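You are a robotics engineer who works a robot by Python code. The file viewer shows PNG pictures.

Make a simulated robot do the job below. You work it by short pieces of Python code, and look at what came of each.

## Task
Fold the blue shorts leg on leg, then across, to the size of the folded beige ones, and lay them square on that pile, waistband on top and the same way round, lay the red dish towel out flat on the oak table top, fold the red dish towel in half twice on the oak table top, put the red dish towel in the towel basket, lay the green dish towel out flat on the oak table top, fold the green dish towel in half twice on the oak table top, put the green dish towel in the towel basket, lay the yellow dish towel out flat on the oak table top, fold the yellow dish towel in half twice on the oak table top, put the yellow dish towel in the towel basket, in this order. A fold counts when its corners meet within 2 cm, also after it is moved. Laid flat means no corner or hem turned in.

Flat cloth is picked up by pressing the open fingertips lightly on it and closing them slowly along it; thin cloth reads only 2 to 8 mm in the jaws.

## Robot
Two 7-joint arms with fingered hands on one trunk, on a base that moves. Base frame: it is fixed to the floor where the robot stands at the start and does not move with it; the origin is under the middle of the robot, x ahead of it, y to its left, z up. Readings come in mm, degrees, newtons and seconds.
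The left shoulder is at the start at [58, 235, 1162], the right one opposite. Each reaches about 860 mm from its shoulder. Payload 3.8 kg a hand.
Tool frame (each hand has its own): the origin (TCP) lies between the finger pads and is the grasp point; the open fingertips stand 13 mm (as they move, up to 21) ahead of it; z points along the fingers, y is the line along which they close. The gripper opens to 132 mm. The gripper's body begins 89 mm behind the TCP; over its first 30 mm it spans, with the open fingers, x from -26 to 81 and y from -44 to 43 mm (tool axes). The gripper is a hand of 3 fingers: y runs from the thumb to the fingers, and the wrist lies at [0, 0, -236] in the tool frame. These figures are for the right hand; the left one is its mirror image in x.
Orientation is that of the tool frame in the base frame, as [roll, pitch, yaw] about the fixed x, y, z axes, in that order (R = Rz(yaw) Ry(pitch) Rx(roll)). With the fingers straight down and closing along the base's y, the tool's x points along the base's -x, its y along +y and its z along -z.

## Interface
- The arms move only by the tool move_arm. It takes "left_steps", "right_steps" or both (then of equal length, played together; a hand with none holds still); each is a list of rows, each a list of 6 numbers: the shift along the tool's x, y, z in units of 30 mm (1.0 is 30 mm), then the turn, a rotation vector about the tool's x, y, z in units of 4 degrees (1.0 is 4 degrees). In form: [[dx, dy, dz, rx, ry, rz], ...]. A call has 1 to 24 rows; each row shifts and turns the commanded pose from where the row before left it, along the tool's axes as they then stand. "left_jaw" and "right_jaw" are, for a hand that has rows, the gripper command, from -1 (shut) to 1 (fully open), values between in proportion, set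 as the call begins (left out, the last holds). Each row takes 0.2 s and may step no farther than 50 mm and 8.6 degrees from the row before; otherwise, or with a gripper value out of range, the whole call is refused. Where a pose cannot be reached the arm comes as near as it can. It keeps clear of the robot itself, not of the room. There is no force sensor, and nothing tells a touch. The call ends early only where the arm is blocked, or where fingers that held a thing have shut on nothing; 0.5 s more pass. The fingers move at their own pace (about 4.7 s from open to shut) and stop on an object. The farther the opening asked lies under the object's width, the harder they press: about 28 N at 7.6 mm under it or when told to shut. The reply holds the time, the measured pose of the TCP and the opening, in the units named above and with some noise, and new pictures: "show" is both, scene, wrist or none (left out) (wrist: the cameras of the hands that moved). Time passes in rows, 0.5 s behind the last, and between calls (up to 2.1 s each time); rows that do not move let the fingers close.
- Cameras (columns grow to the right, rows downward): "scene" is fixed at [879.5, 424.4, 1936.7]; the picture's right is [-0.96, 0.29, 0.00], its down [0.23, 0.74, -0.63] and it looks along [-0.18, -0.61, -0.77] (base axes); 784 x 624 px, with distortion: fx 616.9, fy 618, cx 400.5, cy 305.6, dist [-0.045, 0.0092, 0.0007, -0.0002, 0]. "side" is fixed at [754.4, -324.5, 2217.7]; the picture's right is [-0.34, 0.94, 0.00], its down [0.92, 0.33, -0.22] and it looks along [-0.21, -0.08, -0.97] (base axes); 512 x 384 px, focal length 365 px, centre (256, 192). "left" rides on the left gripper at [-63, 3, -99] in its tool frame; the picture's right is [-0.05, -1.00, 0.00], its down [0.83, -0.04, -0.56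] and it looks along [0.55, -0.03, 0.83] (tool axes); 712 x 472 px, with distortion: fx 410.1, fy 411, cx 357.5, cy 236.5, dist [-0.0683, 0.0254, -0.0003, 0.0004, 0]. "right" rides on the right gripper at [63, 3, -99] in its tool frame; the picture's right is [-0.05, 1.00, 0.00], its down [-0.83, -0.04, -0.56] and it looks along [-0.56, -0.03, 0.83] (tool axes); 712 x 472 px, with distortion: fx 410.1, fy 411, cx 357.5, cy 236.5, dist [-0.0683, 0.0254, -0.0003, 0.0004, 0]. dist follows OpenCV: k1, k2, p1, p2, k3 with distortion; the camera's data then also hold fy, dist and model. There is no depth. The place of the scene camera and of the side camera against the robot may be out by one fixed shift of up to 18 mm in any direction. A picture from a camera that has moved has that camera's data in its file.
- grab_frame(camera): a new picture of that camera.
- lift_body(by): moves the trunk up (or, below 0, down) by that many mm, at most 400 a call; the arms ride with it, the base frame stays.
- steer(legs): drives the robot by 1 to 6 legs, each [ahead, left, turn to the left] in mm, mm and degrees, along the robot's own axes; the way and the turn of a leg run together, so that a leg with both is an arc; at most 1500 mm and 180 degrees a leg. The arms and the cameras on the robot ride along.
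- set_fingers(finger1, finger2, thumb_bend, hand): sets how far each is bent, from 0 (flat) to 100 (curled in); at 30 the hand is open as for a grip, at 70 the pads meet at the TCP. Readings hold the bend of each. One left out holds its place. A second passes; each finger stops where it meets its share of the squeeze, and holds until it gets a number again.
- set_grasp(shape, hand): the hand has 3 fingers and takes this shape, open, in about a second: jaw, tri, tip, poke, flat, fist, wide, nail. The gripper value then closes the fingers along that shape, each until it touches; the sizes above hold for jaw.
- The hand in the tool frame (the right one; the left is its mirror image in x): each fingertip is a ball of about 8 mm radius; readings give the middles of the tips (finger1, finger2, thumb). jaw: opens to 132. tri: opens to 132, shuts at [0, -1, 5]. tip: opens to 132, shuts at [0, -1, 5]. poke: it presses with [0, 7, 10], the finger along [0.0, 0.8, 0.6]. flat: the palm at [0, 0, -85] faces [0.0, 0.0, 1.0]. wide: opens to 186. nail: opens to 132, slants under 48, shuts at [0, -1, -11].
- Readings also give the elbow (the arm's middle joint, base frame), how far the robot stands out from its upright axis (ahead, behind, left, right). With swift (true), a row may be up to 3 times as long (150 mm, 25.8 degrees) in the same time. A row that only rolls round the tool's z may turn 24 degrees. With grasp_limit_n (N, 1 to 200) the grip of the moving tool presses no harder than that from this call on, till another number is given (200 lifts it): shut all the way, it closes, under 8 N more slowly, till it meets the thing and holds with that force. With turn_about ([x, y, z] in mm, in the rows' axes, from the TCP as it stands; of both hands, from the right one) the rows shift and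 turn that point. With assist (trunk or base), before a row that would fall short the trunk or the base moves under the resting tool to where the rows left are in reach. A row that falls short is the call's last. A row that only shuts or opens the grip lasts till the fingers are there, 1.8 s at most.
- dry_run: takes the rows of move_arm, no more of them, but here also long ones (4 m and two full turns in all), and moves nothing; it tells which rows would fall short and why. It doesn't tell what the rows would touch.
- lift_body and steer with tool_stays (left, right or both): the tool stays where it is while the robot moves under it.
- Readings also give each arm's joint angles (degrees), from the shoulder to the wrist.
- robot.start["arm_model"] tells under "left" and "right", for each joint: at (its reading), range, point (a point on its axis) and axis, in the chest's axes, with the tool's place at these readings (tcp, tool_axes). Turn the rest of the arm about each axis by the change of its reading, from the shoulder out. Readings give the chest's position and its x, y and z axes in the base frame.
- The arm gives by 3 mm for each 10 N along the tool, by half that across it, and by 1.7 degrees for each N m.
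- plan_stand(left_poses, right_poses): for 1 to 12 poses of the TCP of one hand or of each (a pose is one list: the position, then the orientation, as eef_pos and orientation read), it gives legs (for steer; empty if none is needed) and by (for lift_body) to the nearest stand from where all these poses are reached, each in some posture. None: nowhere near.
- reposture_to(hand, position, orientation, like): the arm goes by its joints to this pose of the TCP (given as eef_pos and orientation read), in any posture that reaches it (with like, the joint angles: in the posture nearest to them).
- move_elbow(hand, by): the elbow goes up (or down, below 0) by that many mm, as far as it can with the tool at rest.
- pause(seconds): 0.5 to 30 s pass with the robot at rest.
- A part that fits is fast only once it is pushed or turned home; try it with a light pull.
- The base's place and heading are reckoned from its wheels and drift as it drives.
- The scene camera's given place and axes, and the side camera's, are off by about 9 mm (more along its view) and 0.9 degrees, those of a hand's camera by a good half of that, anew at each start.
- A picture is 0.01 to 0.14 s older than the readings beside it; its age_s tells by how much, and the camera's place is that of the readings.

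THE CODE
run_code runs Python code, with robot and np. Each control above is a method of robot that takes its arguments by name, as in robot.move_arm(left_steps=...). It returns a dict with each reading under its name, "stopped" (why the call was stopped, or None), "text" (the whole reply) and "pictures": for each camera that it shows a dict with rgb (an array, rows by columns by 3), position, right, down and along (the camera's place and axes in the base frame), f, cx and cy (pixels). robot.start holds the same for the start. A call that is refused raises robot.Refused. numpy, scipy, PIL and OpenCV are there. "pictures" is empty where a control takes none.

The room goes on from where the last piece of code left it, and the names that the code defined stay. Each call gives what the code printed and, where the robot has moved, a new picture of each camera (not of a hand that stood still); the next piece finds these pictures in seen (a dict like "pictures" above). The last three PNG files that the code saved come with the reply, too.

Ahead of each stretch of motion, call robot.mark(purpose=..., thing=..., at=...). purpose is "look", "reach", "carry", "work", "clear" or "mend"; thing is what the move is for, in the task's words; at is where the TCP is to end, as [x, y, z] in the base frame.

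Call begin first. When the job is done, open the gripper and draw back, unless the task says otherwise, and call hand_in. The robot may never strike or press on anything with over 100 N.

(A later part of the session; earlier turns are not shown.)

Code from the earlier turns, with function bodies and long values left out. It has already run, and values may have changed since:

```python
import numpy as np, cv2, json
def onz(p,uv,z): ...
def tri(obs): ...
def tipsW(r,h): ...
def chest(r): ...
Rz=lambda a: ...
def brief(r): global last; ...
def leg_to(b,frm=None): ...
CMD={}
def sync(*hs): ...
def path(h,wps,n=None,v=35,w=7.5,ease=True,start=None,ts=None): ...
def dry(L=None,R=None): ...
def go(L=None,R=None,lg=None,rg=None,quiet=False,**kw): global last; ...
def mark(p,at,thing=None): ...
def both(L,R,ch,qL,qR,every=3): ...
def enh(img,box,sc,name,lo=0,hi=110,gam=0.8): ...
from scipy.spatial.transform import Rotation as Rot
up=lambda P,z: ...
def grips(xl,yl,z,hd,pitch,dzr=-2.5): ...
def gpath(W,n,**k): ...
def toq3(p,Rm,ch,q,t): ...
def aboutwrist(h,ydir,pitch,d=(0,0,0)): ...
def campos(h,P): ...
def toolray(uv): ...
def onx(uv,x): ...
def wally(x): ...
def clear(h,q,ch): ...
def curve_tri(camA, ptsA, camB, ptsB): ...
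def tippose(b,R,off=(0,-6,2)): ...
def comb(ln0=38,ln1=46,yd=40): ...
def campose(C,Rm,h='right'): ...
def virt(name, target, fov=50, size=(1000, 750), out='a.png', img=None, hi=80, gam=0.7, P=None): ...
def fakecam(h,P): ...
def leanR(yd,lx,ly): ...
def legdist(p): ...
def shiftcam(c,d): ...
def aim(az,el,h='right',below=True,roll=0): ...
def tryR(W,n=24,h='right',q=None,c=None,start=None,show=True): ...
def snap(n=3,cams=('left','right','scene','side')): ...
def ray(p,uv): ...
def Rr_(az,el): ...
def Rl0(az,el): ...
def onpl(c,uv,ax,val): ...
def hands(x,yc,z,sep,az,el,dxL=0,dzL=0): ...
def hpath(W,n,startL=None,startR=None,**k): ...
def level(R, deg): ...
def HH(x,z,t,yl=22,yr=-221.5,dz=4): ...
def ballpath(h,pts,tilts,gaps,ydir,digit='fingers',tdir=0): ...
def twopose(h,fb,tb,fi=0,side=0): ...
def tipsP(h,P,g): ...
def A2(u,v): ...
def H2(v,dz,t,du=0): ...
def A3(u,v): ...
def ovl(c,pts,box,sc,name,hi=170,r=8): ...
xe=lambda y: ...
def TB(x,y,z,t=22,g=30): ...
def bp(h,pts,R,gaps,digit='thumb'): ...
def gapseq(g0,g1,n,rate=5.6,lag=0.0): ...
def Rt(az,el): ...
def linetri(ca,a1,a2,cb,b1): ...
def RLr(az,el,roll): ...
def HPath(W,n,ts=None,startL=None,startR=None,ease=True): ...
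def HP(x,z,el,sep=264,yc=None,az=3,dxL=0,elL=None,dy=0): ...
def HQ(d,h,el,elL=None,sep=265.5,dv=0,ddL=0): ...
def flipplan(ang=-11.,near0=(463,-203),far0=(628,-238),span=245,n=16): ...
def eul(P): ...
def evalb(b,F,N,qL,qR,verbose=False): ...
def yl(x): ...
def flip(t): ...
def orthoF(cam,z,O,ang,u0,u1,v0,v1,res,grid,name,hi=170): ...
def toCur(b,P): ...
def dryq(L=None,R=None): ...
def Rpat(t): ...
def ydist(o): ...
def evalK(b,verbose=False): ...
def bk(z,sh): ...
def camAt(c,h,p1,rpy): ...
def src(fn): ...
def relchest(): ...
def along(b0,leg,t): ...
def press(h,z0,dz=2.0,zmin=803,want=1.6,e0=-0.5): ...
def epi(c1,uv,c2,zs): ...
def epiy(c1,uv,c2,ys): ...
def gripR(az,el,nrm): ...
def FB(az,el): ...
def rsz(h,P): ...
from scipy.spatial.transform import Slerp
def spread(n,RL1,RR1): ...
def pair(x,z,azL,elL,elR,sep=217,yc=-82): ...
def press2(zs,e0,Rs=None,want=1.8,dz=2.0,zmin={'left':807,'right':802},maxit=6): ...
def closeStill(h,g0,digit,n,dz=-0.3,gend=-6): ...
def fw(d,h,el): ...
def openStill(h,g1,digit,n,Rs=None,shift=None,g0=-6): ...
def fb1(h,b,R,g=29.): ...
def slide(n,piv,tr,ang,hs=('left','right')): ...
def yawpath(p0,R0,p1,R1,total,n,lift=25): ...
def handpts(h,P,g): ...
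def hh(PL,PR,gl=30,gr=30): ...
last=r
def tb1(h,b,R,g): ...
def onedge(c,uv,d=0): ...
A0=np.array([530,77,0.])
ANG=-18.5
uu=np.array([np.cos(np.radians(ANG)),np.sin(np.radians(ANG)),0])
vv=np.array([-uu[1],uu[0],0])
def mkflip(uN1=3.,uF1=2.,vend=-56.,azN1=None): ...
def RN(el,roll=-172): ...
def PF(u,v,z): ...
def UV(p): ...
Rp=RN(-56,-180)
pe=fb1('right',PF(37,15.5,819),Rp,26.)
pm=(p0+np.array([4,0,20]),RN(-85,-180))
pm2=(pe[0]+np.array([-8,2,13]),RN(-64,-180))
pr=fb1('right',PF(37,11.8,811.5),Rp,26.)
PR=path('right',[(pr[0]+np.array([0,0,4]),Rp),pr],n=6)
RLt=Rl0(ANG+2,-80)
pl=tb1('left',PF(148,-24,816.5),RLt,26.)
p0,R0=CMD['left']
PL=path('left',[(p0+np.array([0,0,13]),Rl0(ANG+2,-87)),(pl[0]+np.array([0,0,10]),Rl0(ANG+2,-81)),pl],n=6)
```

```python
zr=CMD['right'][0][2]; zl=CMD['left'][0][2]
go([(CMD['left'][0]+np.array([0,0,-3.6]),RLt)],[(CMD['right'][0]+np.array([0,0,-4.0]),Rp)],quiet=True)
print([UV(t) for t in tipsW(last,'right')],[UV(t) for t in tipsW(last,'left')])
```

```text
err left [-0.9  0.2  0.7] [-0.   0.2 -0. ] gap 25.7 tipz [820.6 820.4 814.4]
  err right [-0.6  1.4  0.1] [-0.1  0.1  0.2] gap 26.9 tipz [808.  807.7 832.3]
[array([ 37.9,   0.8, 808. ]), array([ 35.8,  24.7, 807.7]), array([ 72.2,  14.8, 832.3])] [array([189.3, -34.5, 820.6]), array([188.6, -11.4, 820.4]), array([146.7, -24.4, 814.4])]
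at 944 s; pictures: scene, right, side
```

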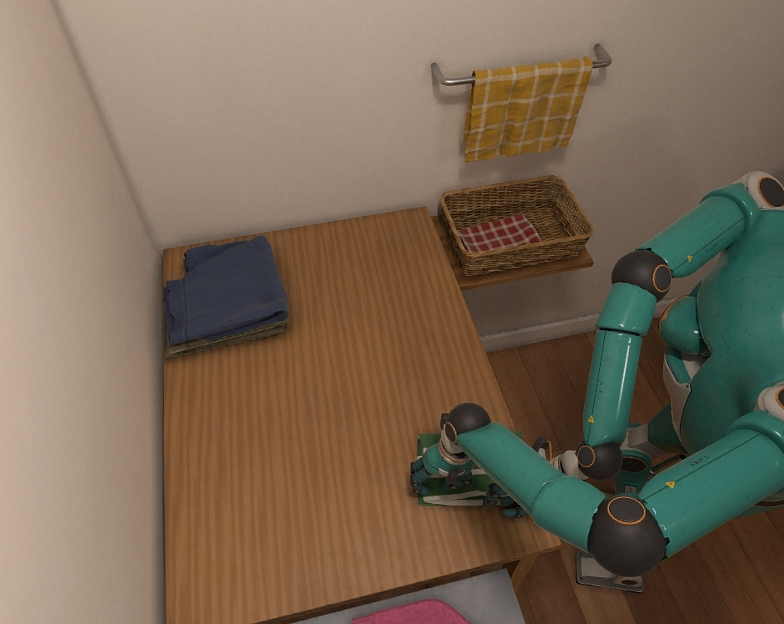

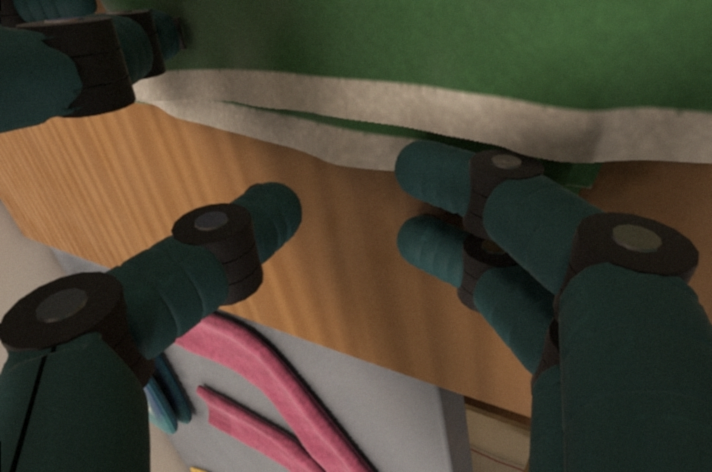

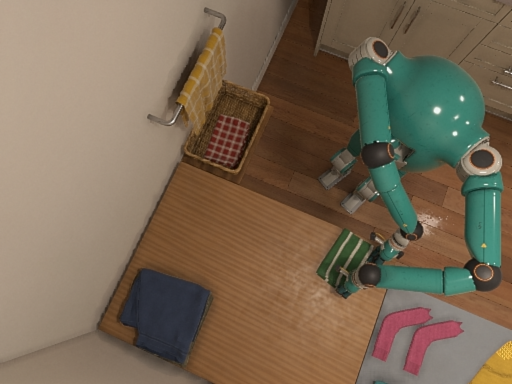

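```python
pR=(CMD['right'][0]+np.array([0,0,-2.2]),Rp)
pl0=CMD['left'][0]+np.array([0,0,-0.3])
PL=[(pl0,RLt)]+[(pl0+(uu*17+vv*4)*t,RLt) for t in (0.12,0.35,0.6,0.85,1.0)]
mark('mend',PL[-1][0])
go(PL,[pR]*6,quiet=True)
S=snap(3)
orthoF(S['right'],806,A0,ANG,-70,130,-110,50,0.25,20,'a.png',hi=200)
orthoF(S['left'],808,A0,ANG,40,240,-160,50,0.28,20,'b.png',hi=200)
orthoF(S['side'],808,A0,ANG,-80,260,-190,70,0.5,20,'c.png',hi=220)
print([UV(t) for t in tipsW(last,'right')],[UV(t) for t in tipsW(last,'left')])
```

```text
err left [-1.8  0.6  1.1] [-0.   0.3 -0. ] gap 26.1 tipz [820.6 820.4 814.2]
  err right [-0.6  1.2  1.6] [-0.1  0.2  0.2] gap 26.1 tipz [808.  807.  831.6]
[array([ 38.4,   1.1, 808. ]), array([ 35.8,  24.5, 807. ]), array([ 72.3,  14.7, 831.6])] [array([205.3, -30.4, 820.6]), array([204.7,  -7.3, 820.4]), array([161.6, -20.5, 814.2])]
at 945 s; pictures: scene, left, side, a.png, b.png, c.png
```

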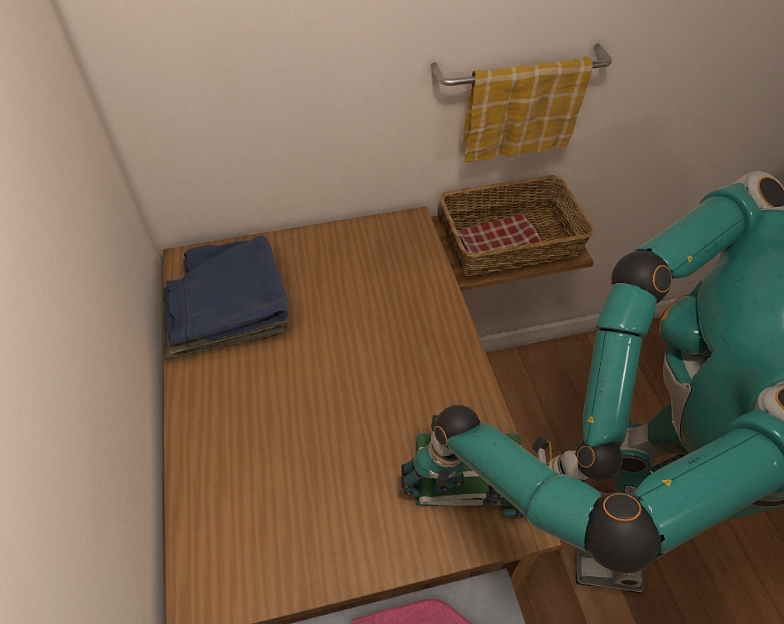

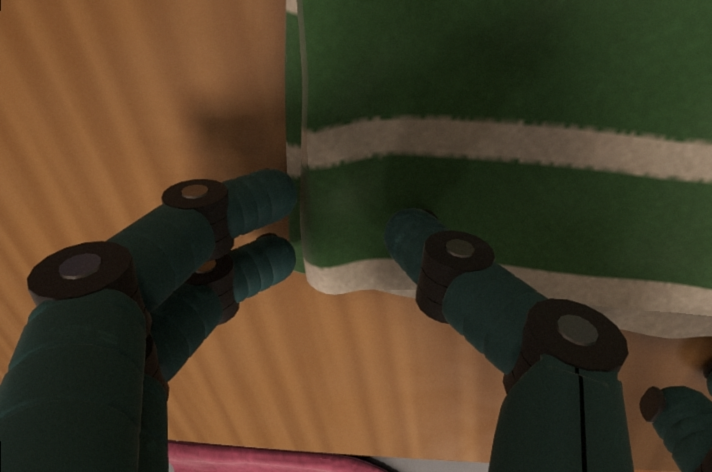

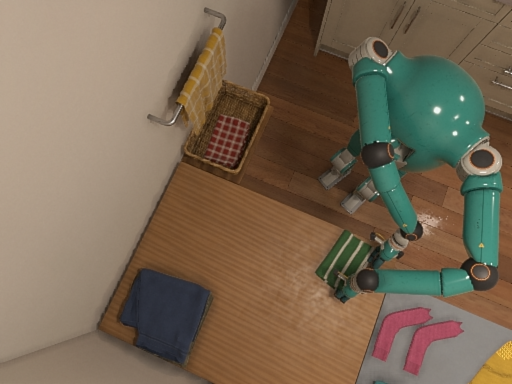

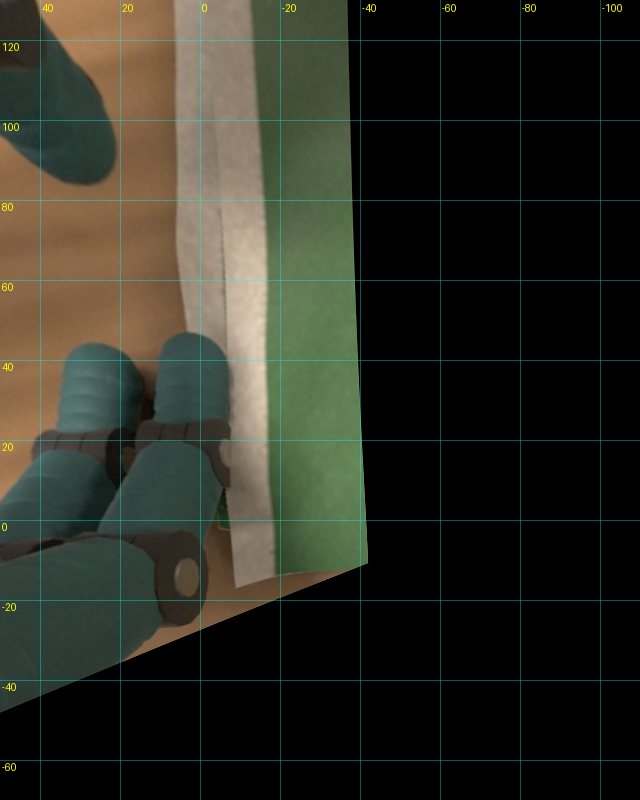

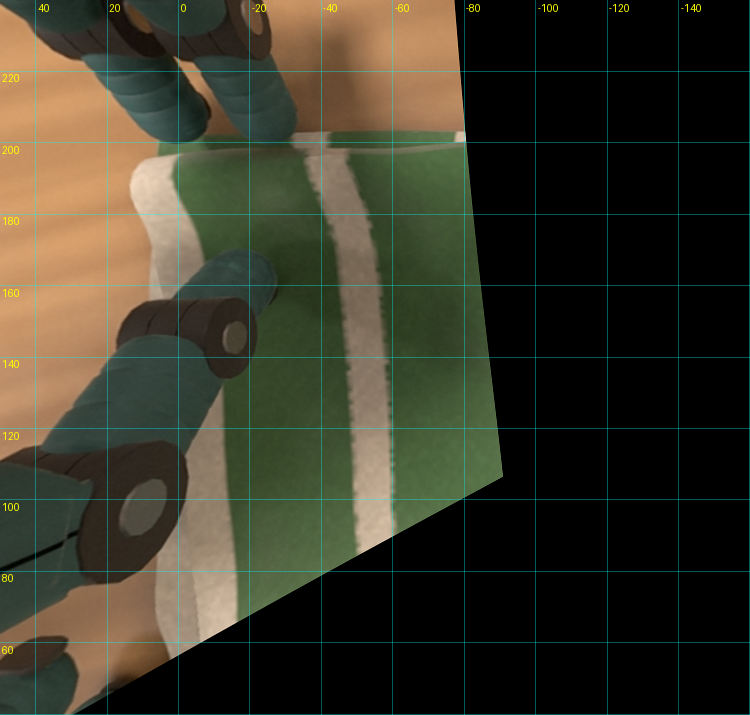

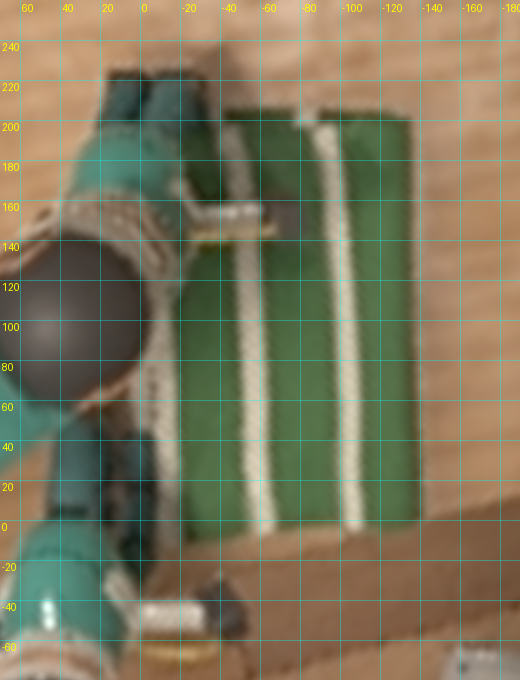

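```python
pl0=CMD['left'][0].copy()
PL=[(pl0+(uu*12.5+vv*1.5)*t,RLt) for t in (0.2,0.5,0.8,1.0)]
mark('mend',PL[-1][0])
go(PL,None,quiet=True)
S=snap(3)
print(UV(S['right']['position']))
orthoF(S['right'],806,A0,ANG,-70,130,-110,50,0.25,20,'a.png',hi=200)
orthoF(S['left'],808,A0,ANG,40,240,-160,50,0.28,20,'b.png',hi=200)
orthoF(S['side'],808,A0,ANG,-80,260,-190,70,0.5,20,'c.png',hi=220)
print([UV(t) for t in tipsW(last,'right')],[UV(t) for t in tipsW(last,'left')])
```

```text
err left [-1.2  0.3  0.3] [-0.   0.3 -0. ] gap 26.1 tipz [819.8 819.6 813.7]
[ -4.1 -47.2 899.2]
[array([ 38.3,   0.4, 807.2]), array([ 37.3,  24.3, 807.2]), array([ 73.7,  14.5, 831.9])] [array([218.5, -28.9, 819.8]), array([217.8,  -5.8, 819.6]), array([177.3, -18.7, 813.7])]
at 946 s; pictures: scene, left, side, a.png, b.png, c.png
```

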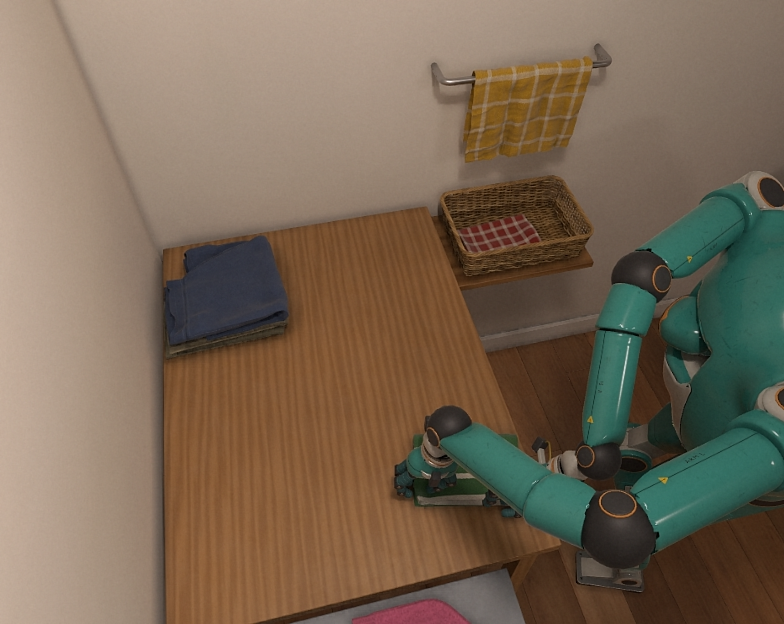

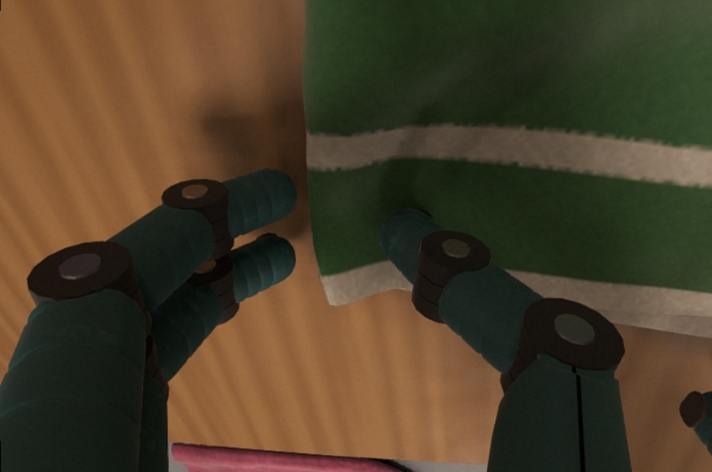

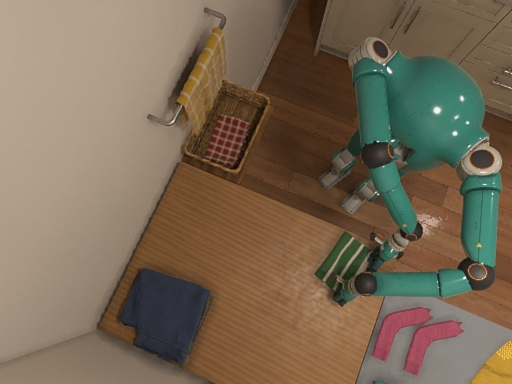

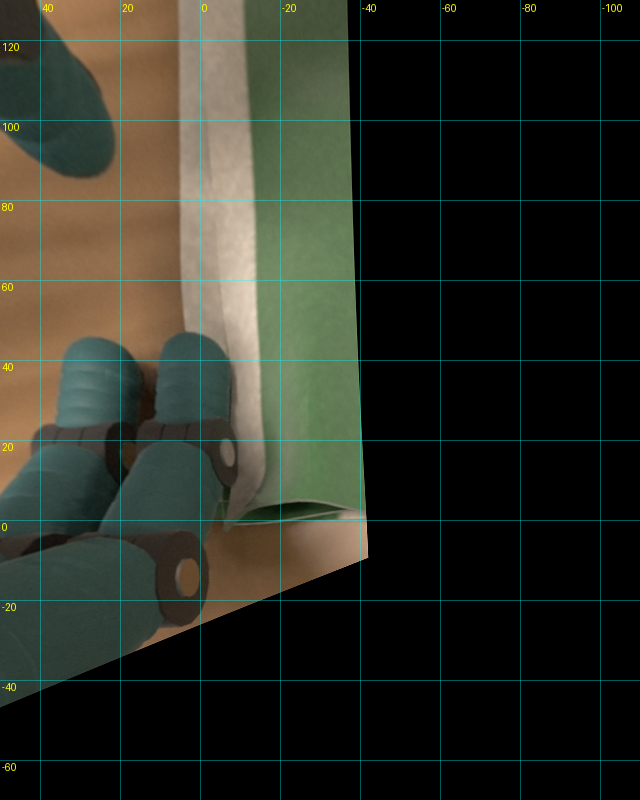

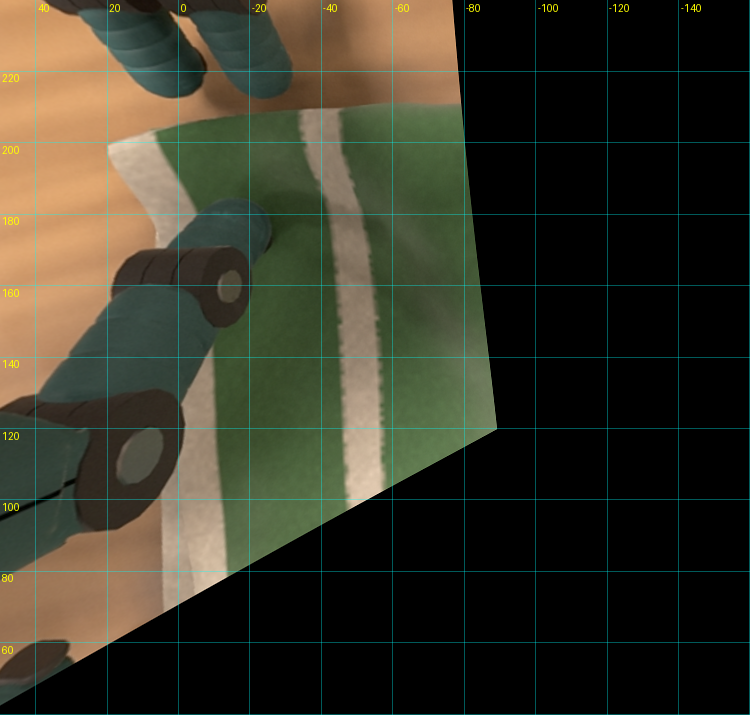

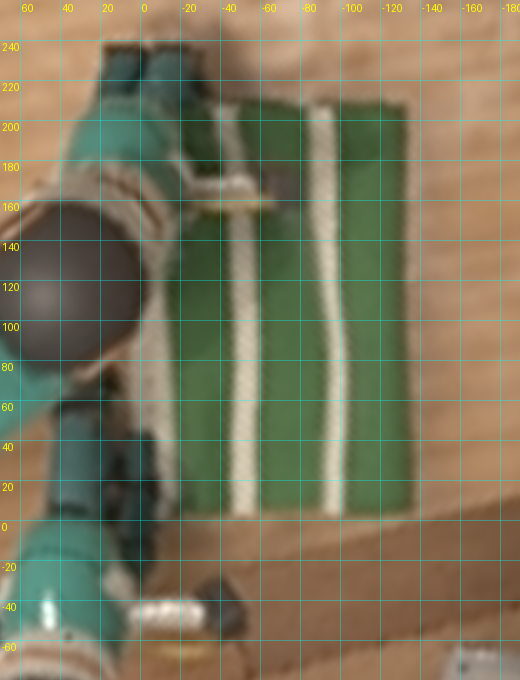

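```python
pl0=CMD['left'][0].copy(); pr0=CMD['right'][0].copy()
RLv=Rl0(ANG+2,-90)
plE=PF(120,-45,895)
PL=path('left',[(pl0+np.array([0,0,14]),RLt),(pl0+np.array([-4,0,45]),Rl0(ANG+2,-83)),(plE,RLv)],n=10)
prE=(PF(-25,30,875),RN(-56,-180))
PR=[CMD['right']]*3+path('right',[(pr0+np.array([0,0,8])+vv*3,Rp),(pr0+np.array([0,0,30])+vv*10-uu*10,Rp),prE],n=7)
print(hh(PL,PR,26,26),rsz('left',PL),rsz('right',PR))
if dry(PL,PR):
    mark('clear',plE)
    go(PL,PR,quiet=True)
    S=snap(3)
    orthoF(S['right'],806,A0,ANG,-40,130,-70,50,0.2,20,'a.png',hi=200)
    orthoF(S['left'],808,A0,ANG,-20,240,-170,50,0.35,20,'b.png',hi=200)
    orthoF(S['side'],808,A0,ANG,-80,260,-190,70,0.5,20,'c.png',hi=220)
```

```text
[43, 46, 48, 48, 52, 57, 63, 69, 76, 79] ([7, 15, 16, 11, 10, 12, 15, 17, 20, 11], [0.0, 0.7, 1.4, 1.3, 1.2, 1.2, 1.2, 1.2, 1.2, 0.6]) ([0, 0, 0, 9, 19, 15, 16, 18, 21, 11], [0.0, 0.0, 0.0, 0.0, 0.0, 0.0, 0.0, 0.0, 0.0, 0.0])
every row is in reach
  err left [-0.9  0.4  0.3] [ 0.   0.1 -0.1] gap 26.9 tipz [890.4 890.2 891.2]
  err right [-0.8  0.7 -0.2] [-0.1  0.1  0.3] gap 27.3 tipz [859.1 859.2 883.8]
at 949 s; pictures: scene, right, left, side, a.png, b.png, c.png
```

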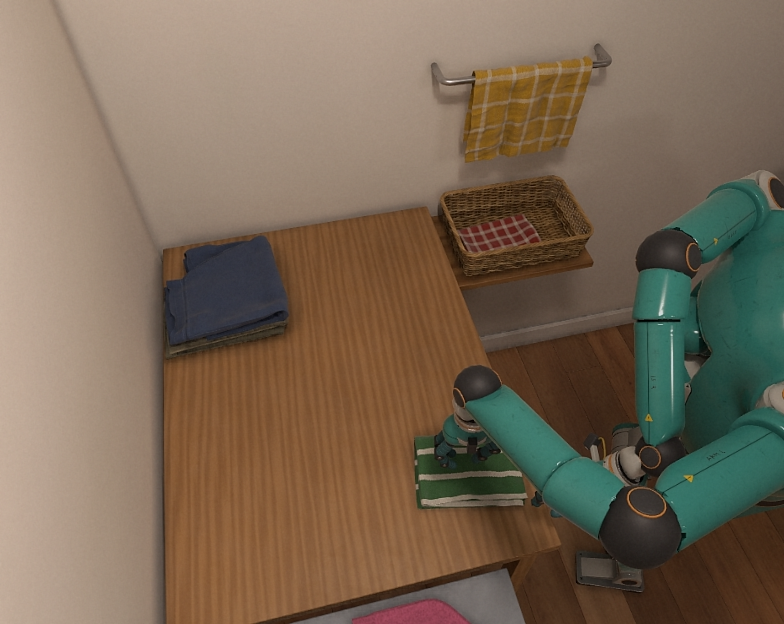

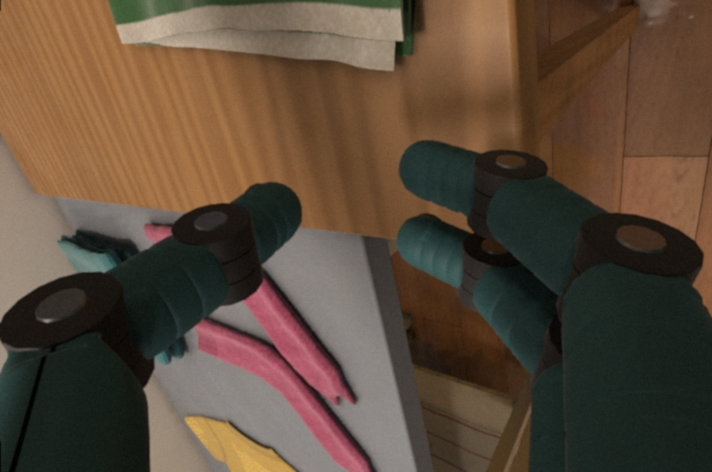

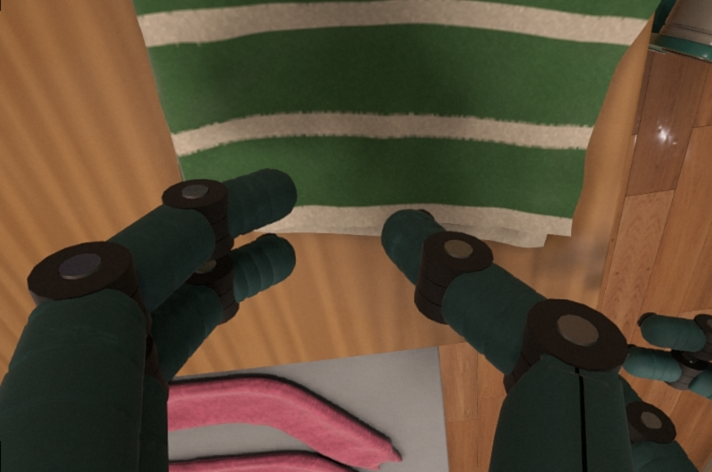

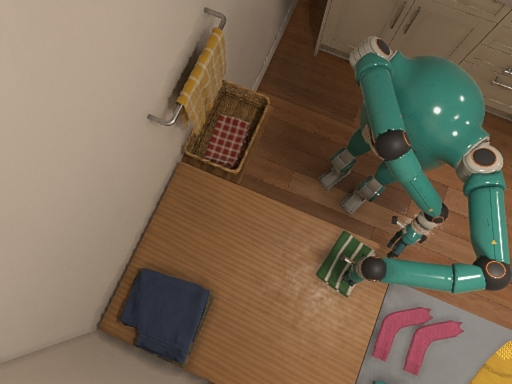

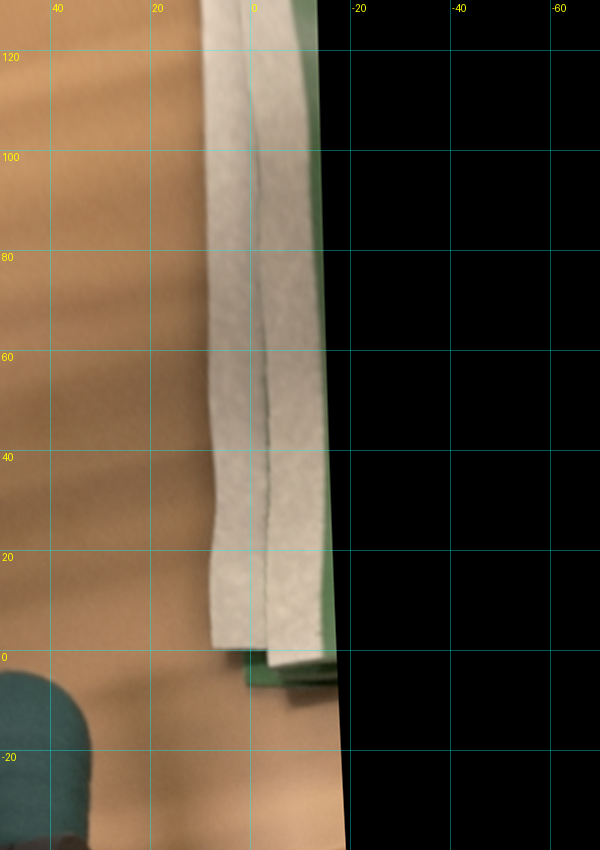

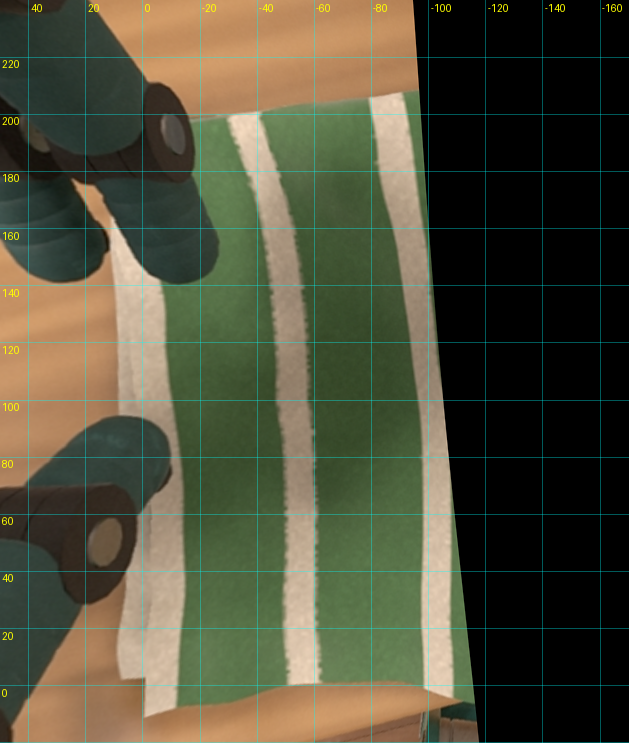

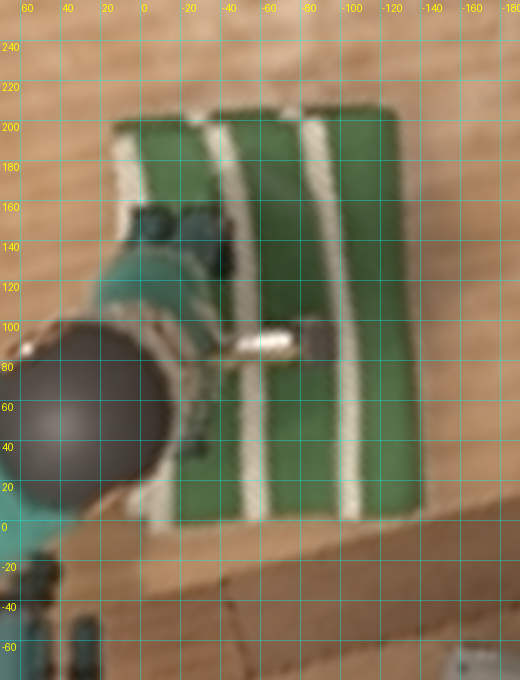

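```python
enh(S['right']['rgb'],(360,0,450,90),9,'a.png',hi=180)
enh(S['left']['rgb'],(510,180,600,270),9,'b.png',hi=180)
enh(S['scene']['rgb'],(480,465,550,530),11,'c.png',hi=200)
```

```text
at 949 s; pictures: a.png, b.png, c.png
```

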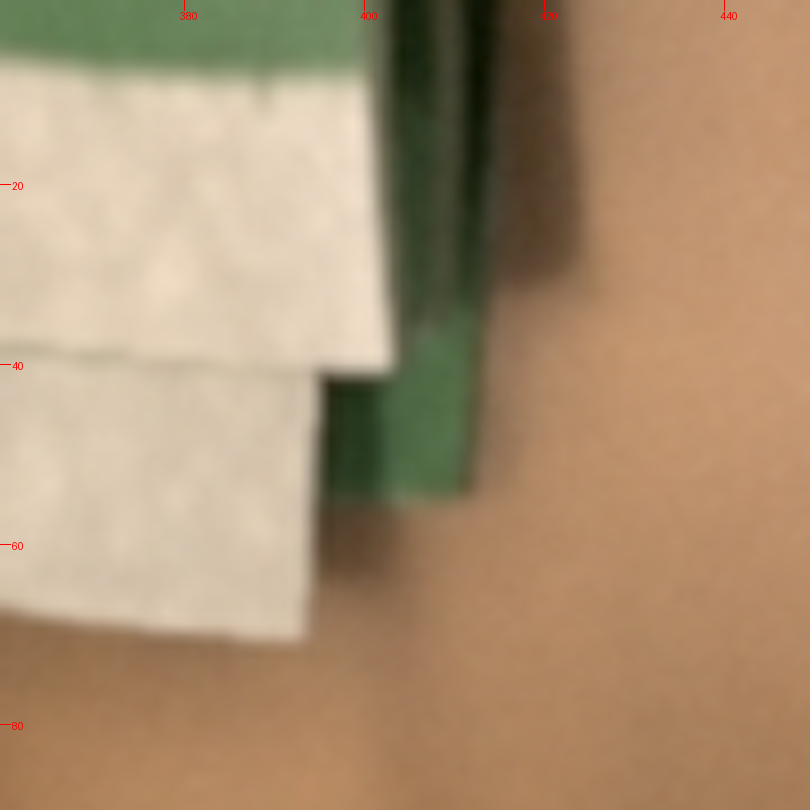

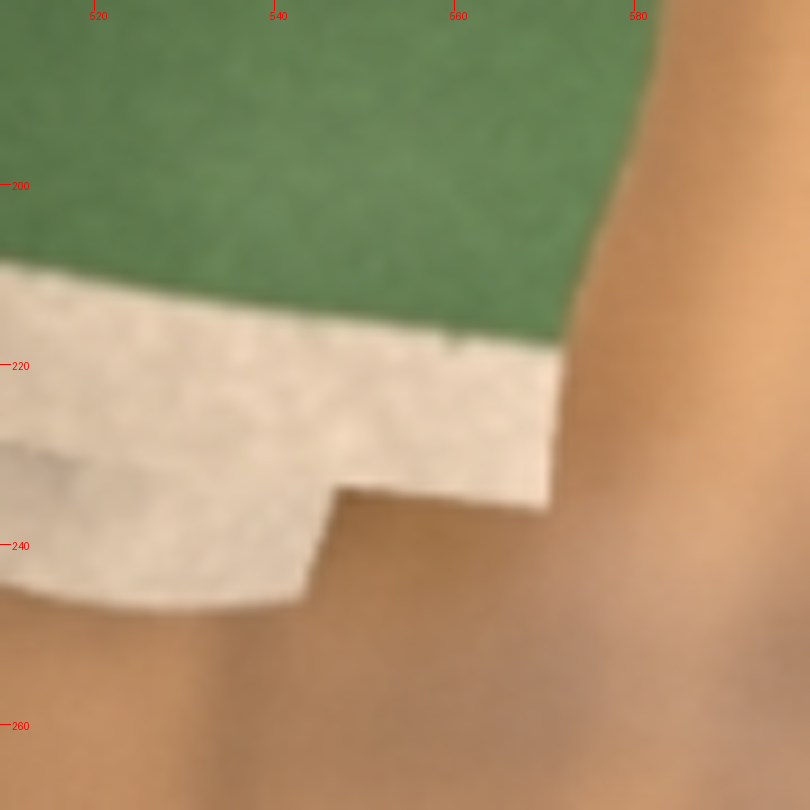

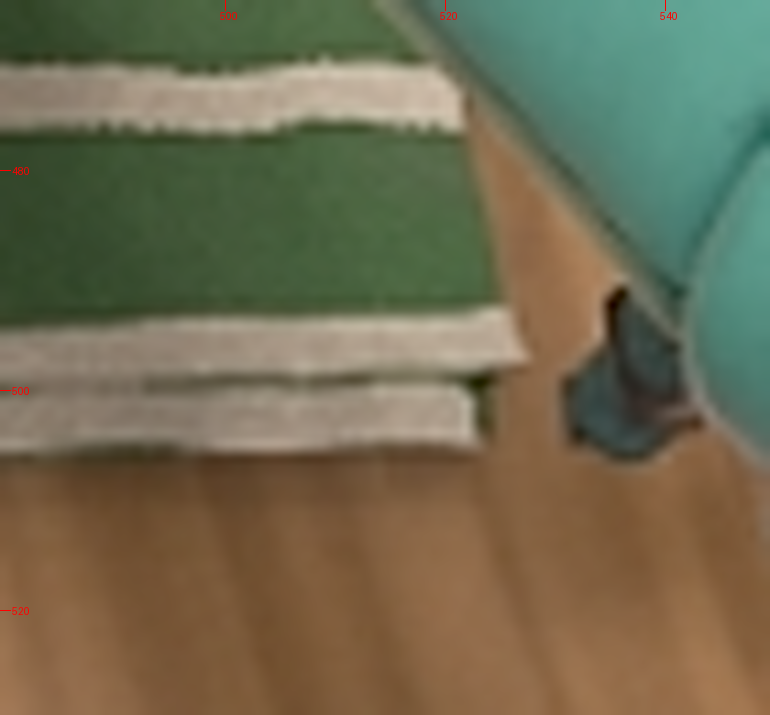

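```python
C_=tri([(S['right'],(403.3,40.7)),(S['left'],(570.5,236))]); D_=tri([(S['right'],(393.3,70.5)),(S['left'],(543,246))])
print(C_,D_)
def P3(t): return np.array(t[0] if isinstance(t,tuple) else t)
A_=np.array(onz(S['right'],(411.5,54.7),801.5))
print('A',UV(A_),'C',UV(P3(C_)),'D',UV(P3(D_)))
for z in (805,808,811): print('B',UV(onz(S['right'],(405,40),z)),UV(onz(S['right'],(410,33),z)))
print('scene',UV(onz(S['scene'],(527.5,497),815)),UV(onz(S['scene'],(523,505),809)),UV(onz(S['scene'],(524.3,504),801)))
```

```text
(array([521.8,  75.1, 813.6]), [0.6645543406887223, 0.6645543406885899]) (array([533.5,  84.5, 805.8]), [0.7153529736528901, 0.7153529736529571])
A [ -4.7   1.8 801.5] C [ -7.2  -4.4 813.6] D [  1.    8.2 805.8]
B [ -3.5  -3.8 805. ] [ -5.4  -6.4 805. ]
B [ -5.1  -4.3 808. ] [ -7.   -6.9 808. ]
B [ -6.7  -4.9 811. ] [ -8.6  -7.4 811. ]
scene [ -7.   -8.7 815. ] [  1.6   4.5 809. ] [ -2.6  -0.6 801. ]
at 949 s; pictures: none, as the robot has not moved
```

```python
lg=leg_to((-35,30,-29)); print(lg)
mark('reach',[530,0,895])
r=robot.steer(legs=[lg]); last=r; sync(); brief(r)
```

```text
[-93.68541331310608, -44.86361875860648, -0.1999999999999993]
t 950.7 stopped None base [-34.1, 28.8, -29.2] chest [-22.9, 21.6, 1146.0] trunk [-441.0, 40.0]
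  left [527.2, -2.2, 894.9] [-179.8, 0.0, 73.2] gap 26.9 q [ 105.   70.  -93.   99.  -81.   73. -118.] el [ 443.  273. 1212.]
  right [414.6, 115.5, 874.5] [-146.2, -0.1, -106.6] gap 27.3 q [ 140.  -17. -105.   72.   86.  -60.  -68.] el [ 192.  -78. 1234.]
at 951 s; pictures: scene, right, left, side
```

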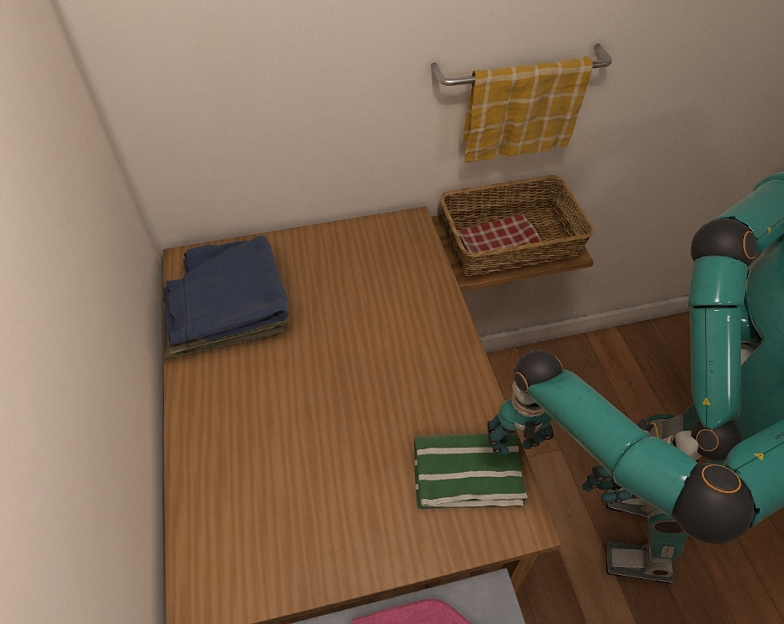

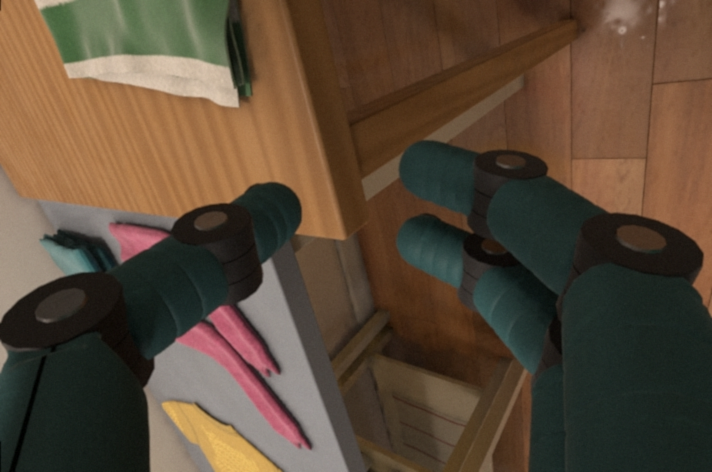

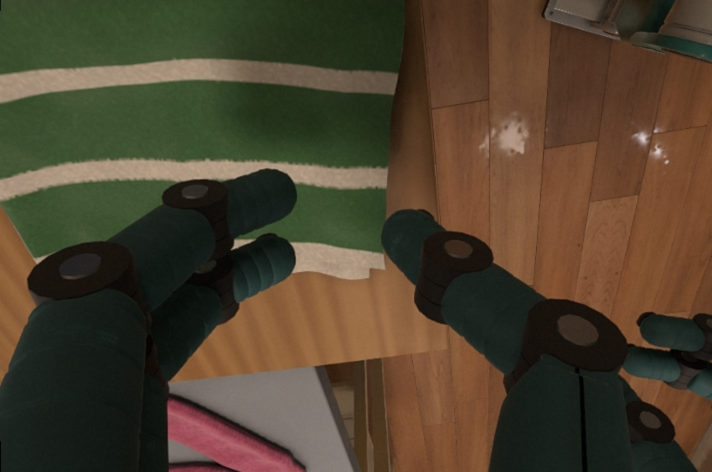

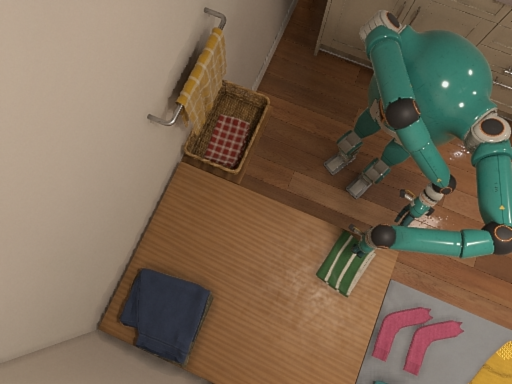

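```python
RLp=Rl0(ANG,-90)
pLe=PF(113,-62,826)
n=14
PL=path('left',[(PF(75,-58,880),Rl0(ANG+1,-90)),(pLe+np.array([0,0,18]),RLp),(pLe,RLp)],n=n)
p0,R0=CMD['right']; pRe=np.array([392.,14,812]); RRe=Rt(-3,-20)
Rm=RRe@Rz(-180); sl=Slerp([0,1],Rot.from_matrix([R0,Rm]))
PR=[]
# a rolling row may not tilt much: split as pure steps within the row limit
n=24
PL=path('left',[(PF(75,-58,880),Rl0(ANG+1,-90)),(pLe+np.array([0,0,18]),RLp),(pLe,RLp)],n=16); PL=PL+[PL[-1]]*8
for i in range(1,n+1):
    t=i/n; s=0.5*t+0.5*(3*t*t-2*t**3)
    PR.append((p0+(pRe-p0)*np.array([s,s,s*s]),sl(t).as_matrix()@Rz(180*t)))
print(rsz('right',PR)); print(hh(PL,PR,78,64))
ch=chest(last); qL=np.array(last['left_joint angles']); qR=np.array(last['right_joint angles'])
both(PL,PR,ch,qL,qR,every=4)
print([ (p+R@np.array([81,0,-99])).round() for p,R in PR[::3]])
dry(PL,PR)
```

```text
([2, 3, 3, 4, 4, 5, 5, 5, 6, 6, 6, 6, 6, 7, 7, 7, 7, 6, 6, 6, 6, 5, 4, 4], [7.3, 7.3, 7.3, 7.3, 7.3, 7.3, 7.3, 7.3, 7.3, 7.3, 7.3, 7.3, 7.3, 7.3, 7.3, 7.3, 7.3, 7.3, 7.3, 7.3, 7.3, 7.3, 7.3, 7.3])
[55, 51, 50, 53, 60, 70, 80, 89, 100, 111, 122, 131, 135, 131, 127, 124, 120, 117, 115, 113, 112, 112, 112, 113]
0 L 0 [532.  -2. 895.] [ 105.   69.  -93.   98.  -81.   73. -119.] R 0 [414. 113. 874.] [ 141.  -17. -105.   74.   84.  -60.  -58.] elR [ 192.  -78. 1237.] d 226
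4 L 0 [567.  -2. 887.] [ 103.   67.  -93.   89.  -80.   74. -126.] R 0 [411.  99. 873.] [ 142.  -15. -108.   82.   74.  -60.  -18.] elR [ 191.  -82. 1246.] d 259
8 L 0 [596.  -5. 873.] [ 101.   63.  -93.   80.  -79.   73. -132.] R 0 [407.  80. 867.] [ 140.  -14. -109.   90.   61.  -64.   21.] elR [ 197.  -94. 1240.] d 286
12 L 0 [617. -17. 847.] [  99.   58.  -93.   71.  -79.   72. -137.] R 0 [402.  59. 855.] [ 133.  -12. -111.   96.   48.  -72.   57.] elR [ 209. -115. 1216.] d 299
16 L 0 [617. -18. 826.] [  97.   57.  -93.   70.  -79.   70. -138.] R 0 [398.  39. 839.] [ 124.  -11. -114.  100.   34.  -81.   88.] elR [ 220. -143. 1175.] d 305
20 L 0 [617. -18. 826.] [  97.   57.  -93.   70.  -79.   70. -138.] R 0 [394.  23. 822.] [ 112.   -8. -117.  101.   20.  -89.  115.] elR [ 222. -175. 1124.] d 322
23 L 0 [617. -18. 826.] [  97.   57.  -93.   70.  -79.   70. -138.] R 0 [392.  14. 812.] [ 104.   -6. -118.  100.    8.  -94.  133.] elR [ 217. -198. 1086.] d 332
[array([329.,  54., 949.]), array([303.,  58., 923.]), array([286.,  67., 896.]), array([278.,  79., 870.]), array([278.,  90., 850.]), array([284., 100., 837.]), array([292., 105., 833.]), array([300., 104., 838.])]
every row is in reach
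at 951 s; pictures: scene, side
```

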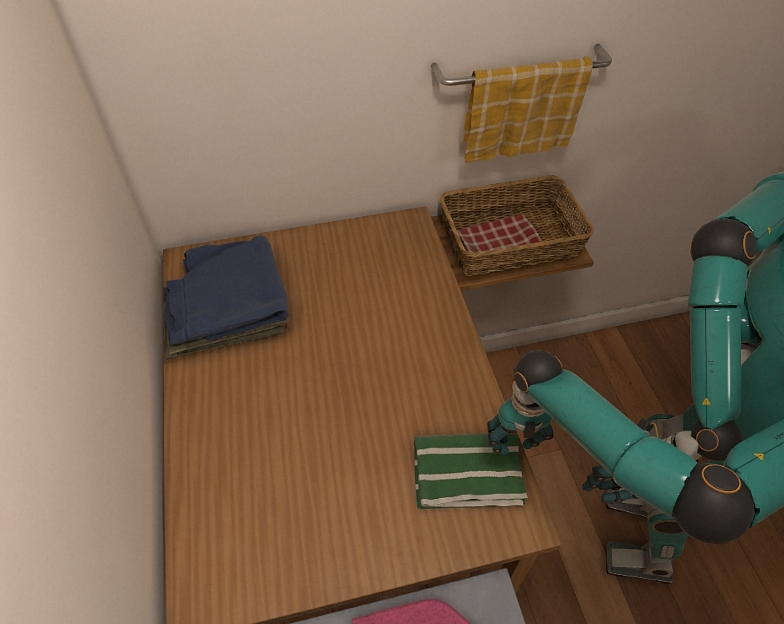

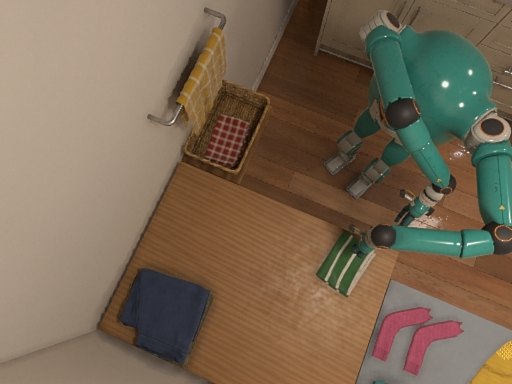

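```python
n=22
PL=path('left',[(PF(75,-58,880),Rl0(ANG+1,-90)),(pLe+np.array([0,0,18]),RLp),(pLe,RLp)],n=n)
PR=[]
for i in range(1,n+1):
    t=i/n; s=0.5*t+0.5*(3*t*t-2*t**3)
    PR.append((p0+(pRe-p0)*np.array([s,s,s*s]),sl(t).as_matrix()@Rz(180*t)))
print(max(rsz('right',PR)[1]),min(hh(PL,PR,78,64)))
mark('reach',pLe)
go(PL,PR,lg=78,rg=64,quiet=True)
print([UV(t) for t in tipsW(last,'left')])
S=snap(2)
orthoF(S['left'],808,A0,ANG,-20,240,-170,50,0.35,20,'b.png',hi=200)
```

```text
8.0 45
  err left [-0.7 -0.8  0.6] [-0.1 -0.1  0.1] gap 76.4 tipz [821.1 822.3 823.4]
  err right [-1.3 -0.7  0.2] [ 0.1 -0.  -0.2] gap 63.2 tipz [847.6 847.  772.7]
[array([158.9, -75.2, 821.1]), array([158.9, -51.1, 822.3]), array([ 64.4, -62.8, 823.4])]
at 955 s; pictures: scene, right, left, side, b.png
```

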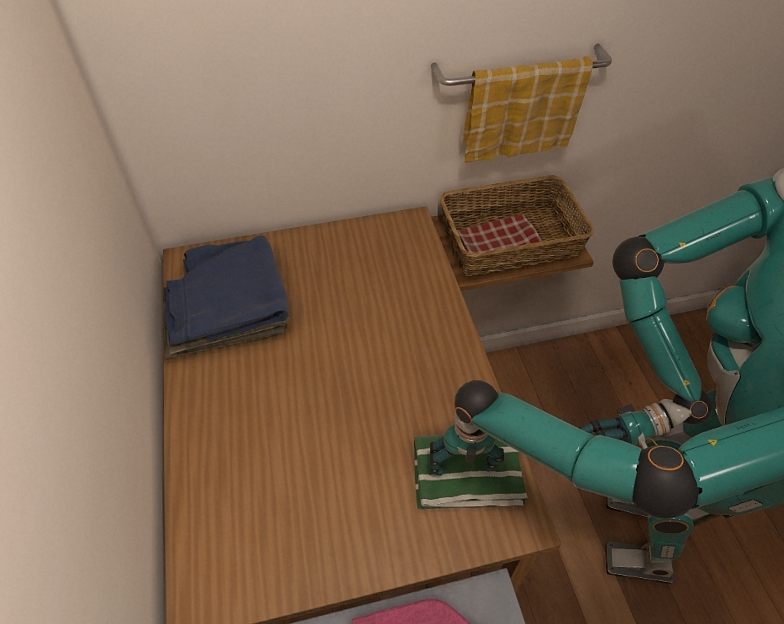

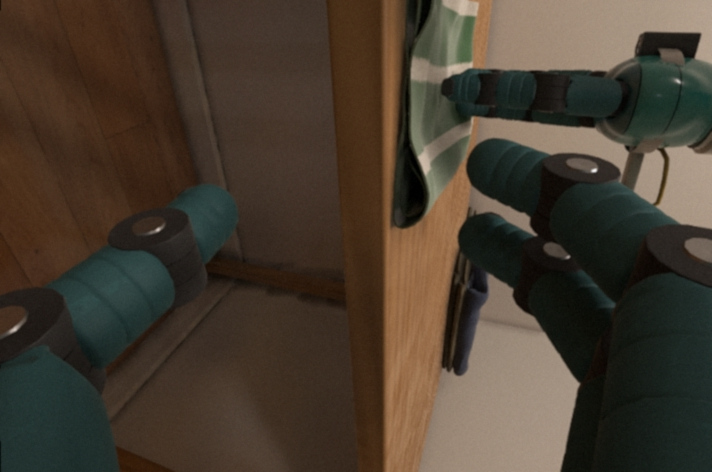

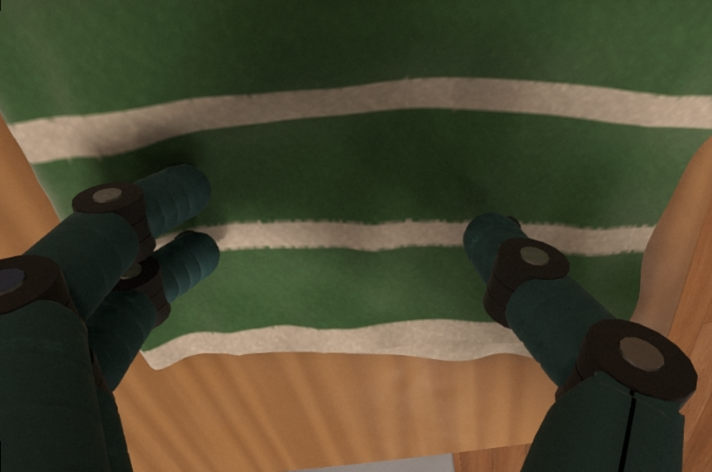

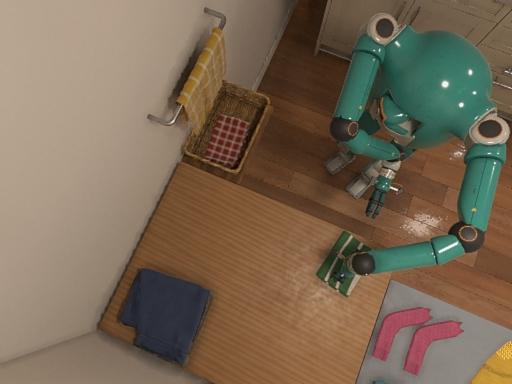

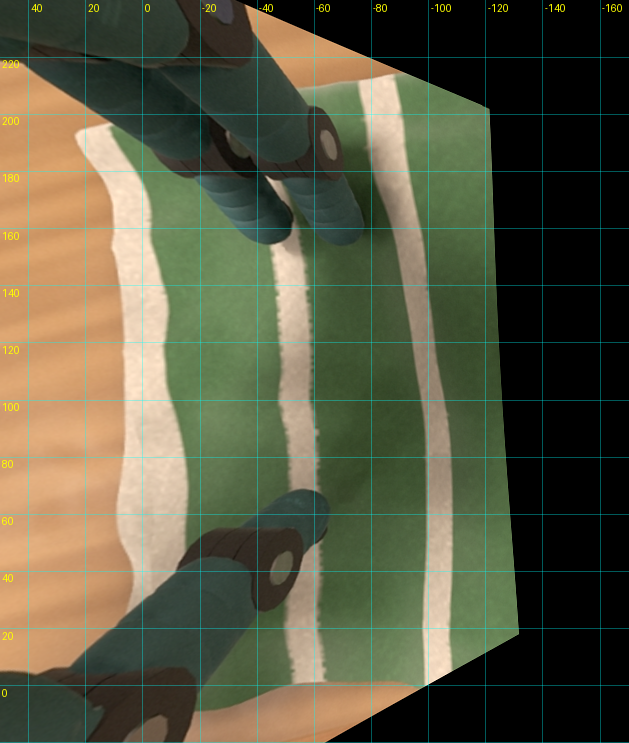

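```python
RLp2=Rl0(ANG,-89)
mark('work',CMD['left'][0]+np.array([0,0,-10]))
go([(CMD['left'][0]+np.array([0,0,-5]),RLp2),(CMD['left'][0]+np.array([0,0,-8.5]),RLp2),(CMD['left'][0]+np.array([0,0,-10]),RLp2)],None,quiet=True)
print([UV(t) for t in tipsW(last,'left')])
```

```text
err left [-0.2  0.1  1.5] [-0.1  0.   0.1] gap 76.4 tipz [813.8 813.9 813.6]
[array([159.4, -74.1, 813.8]), array([159.2, -50.1, 813.9]), array([ 64.7, -61.8, 813.6])]
at 956 s; pictures: scene, left, side
```

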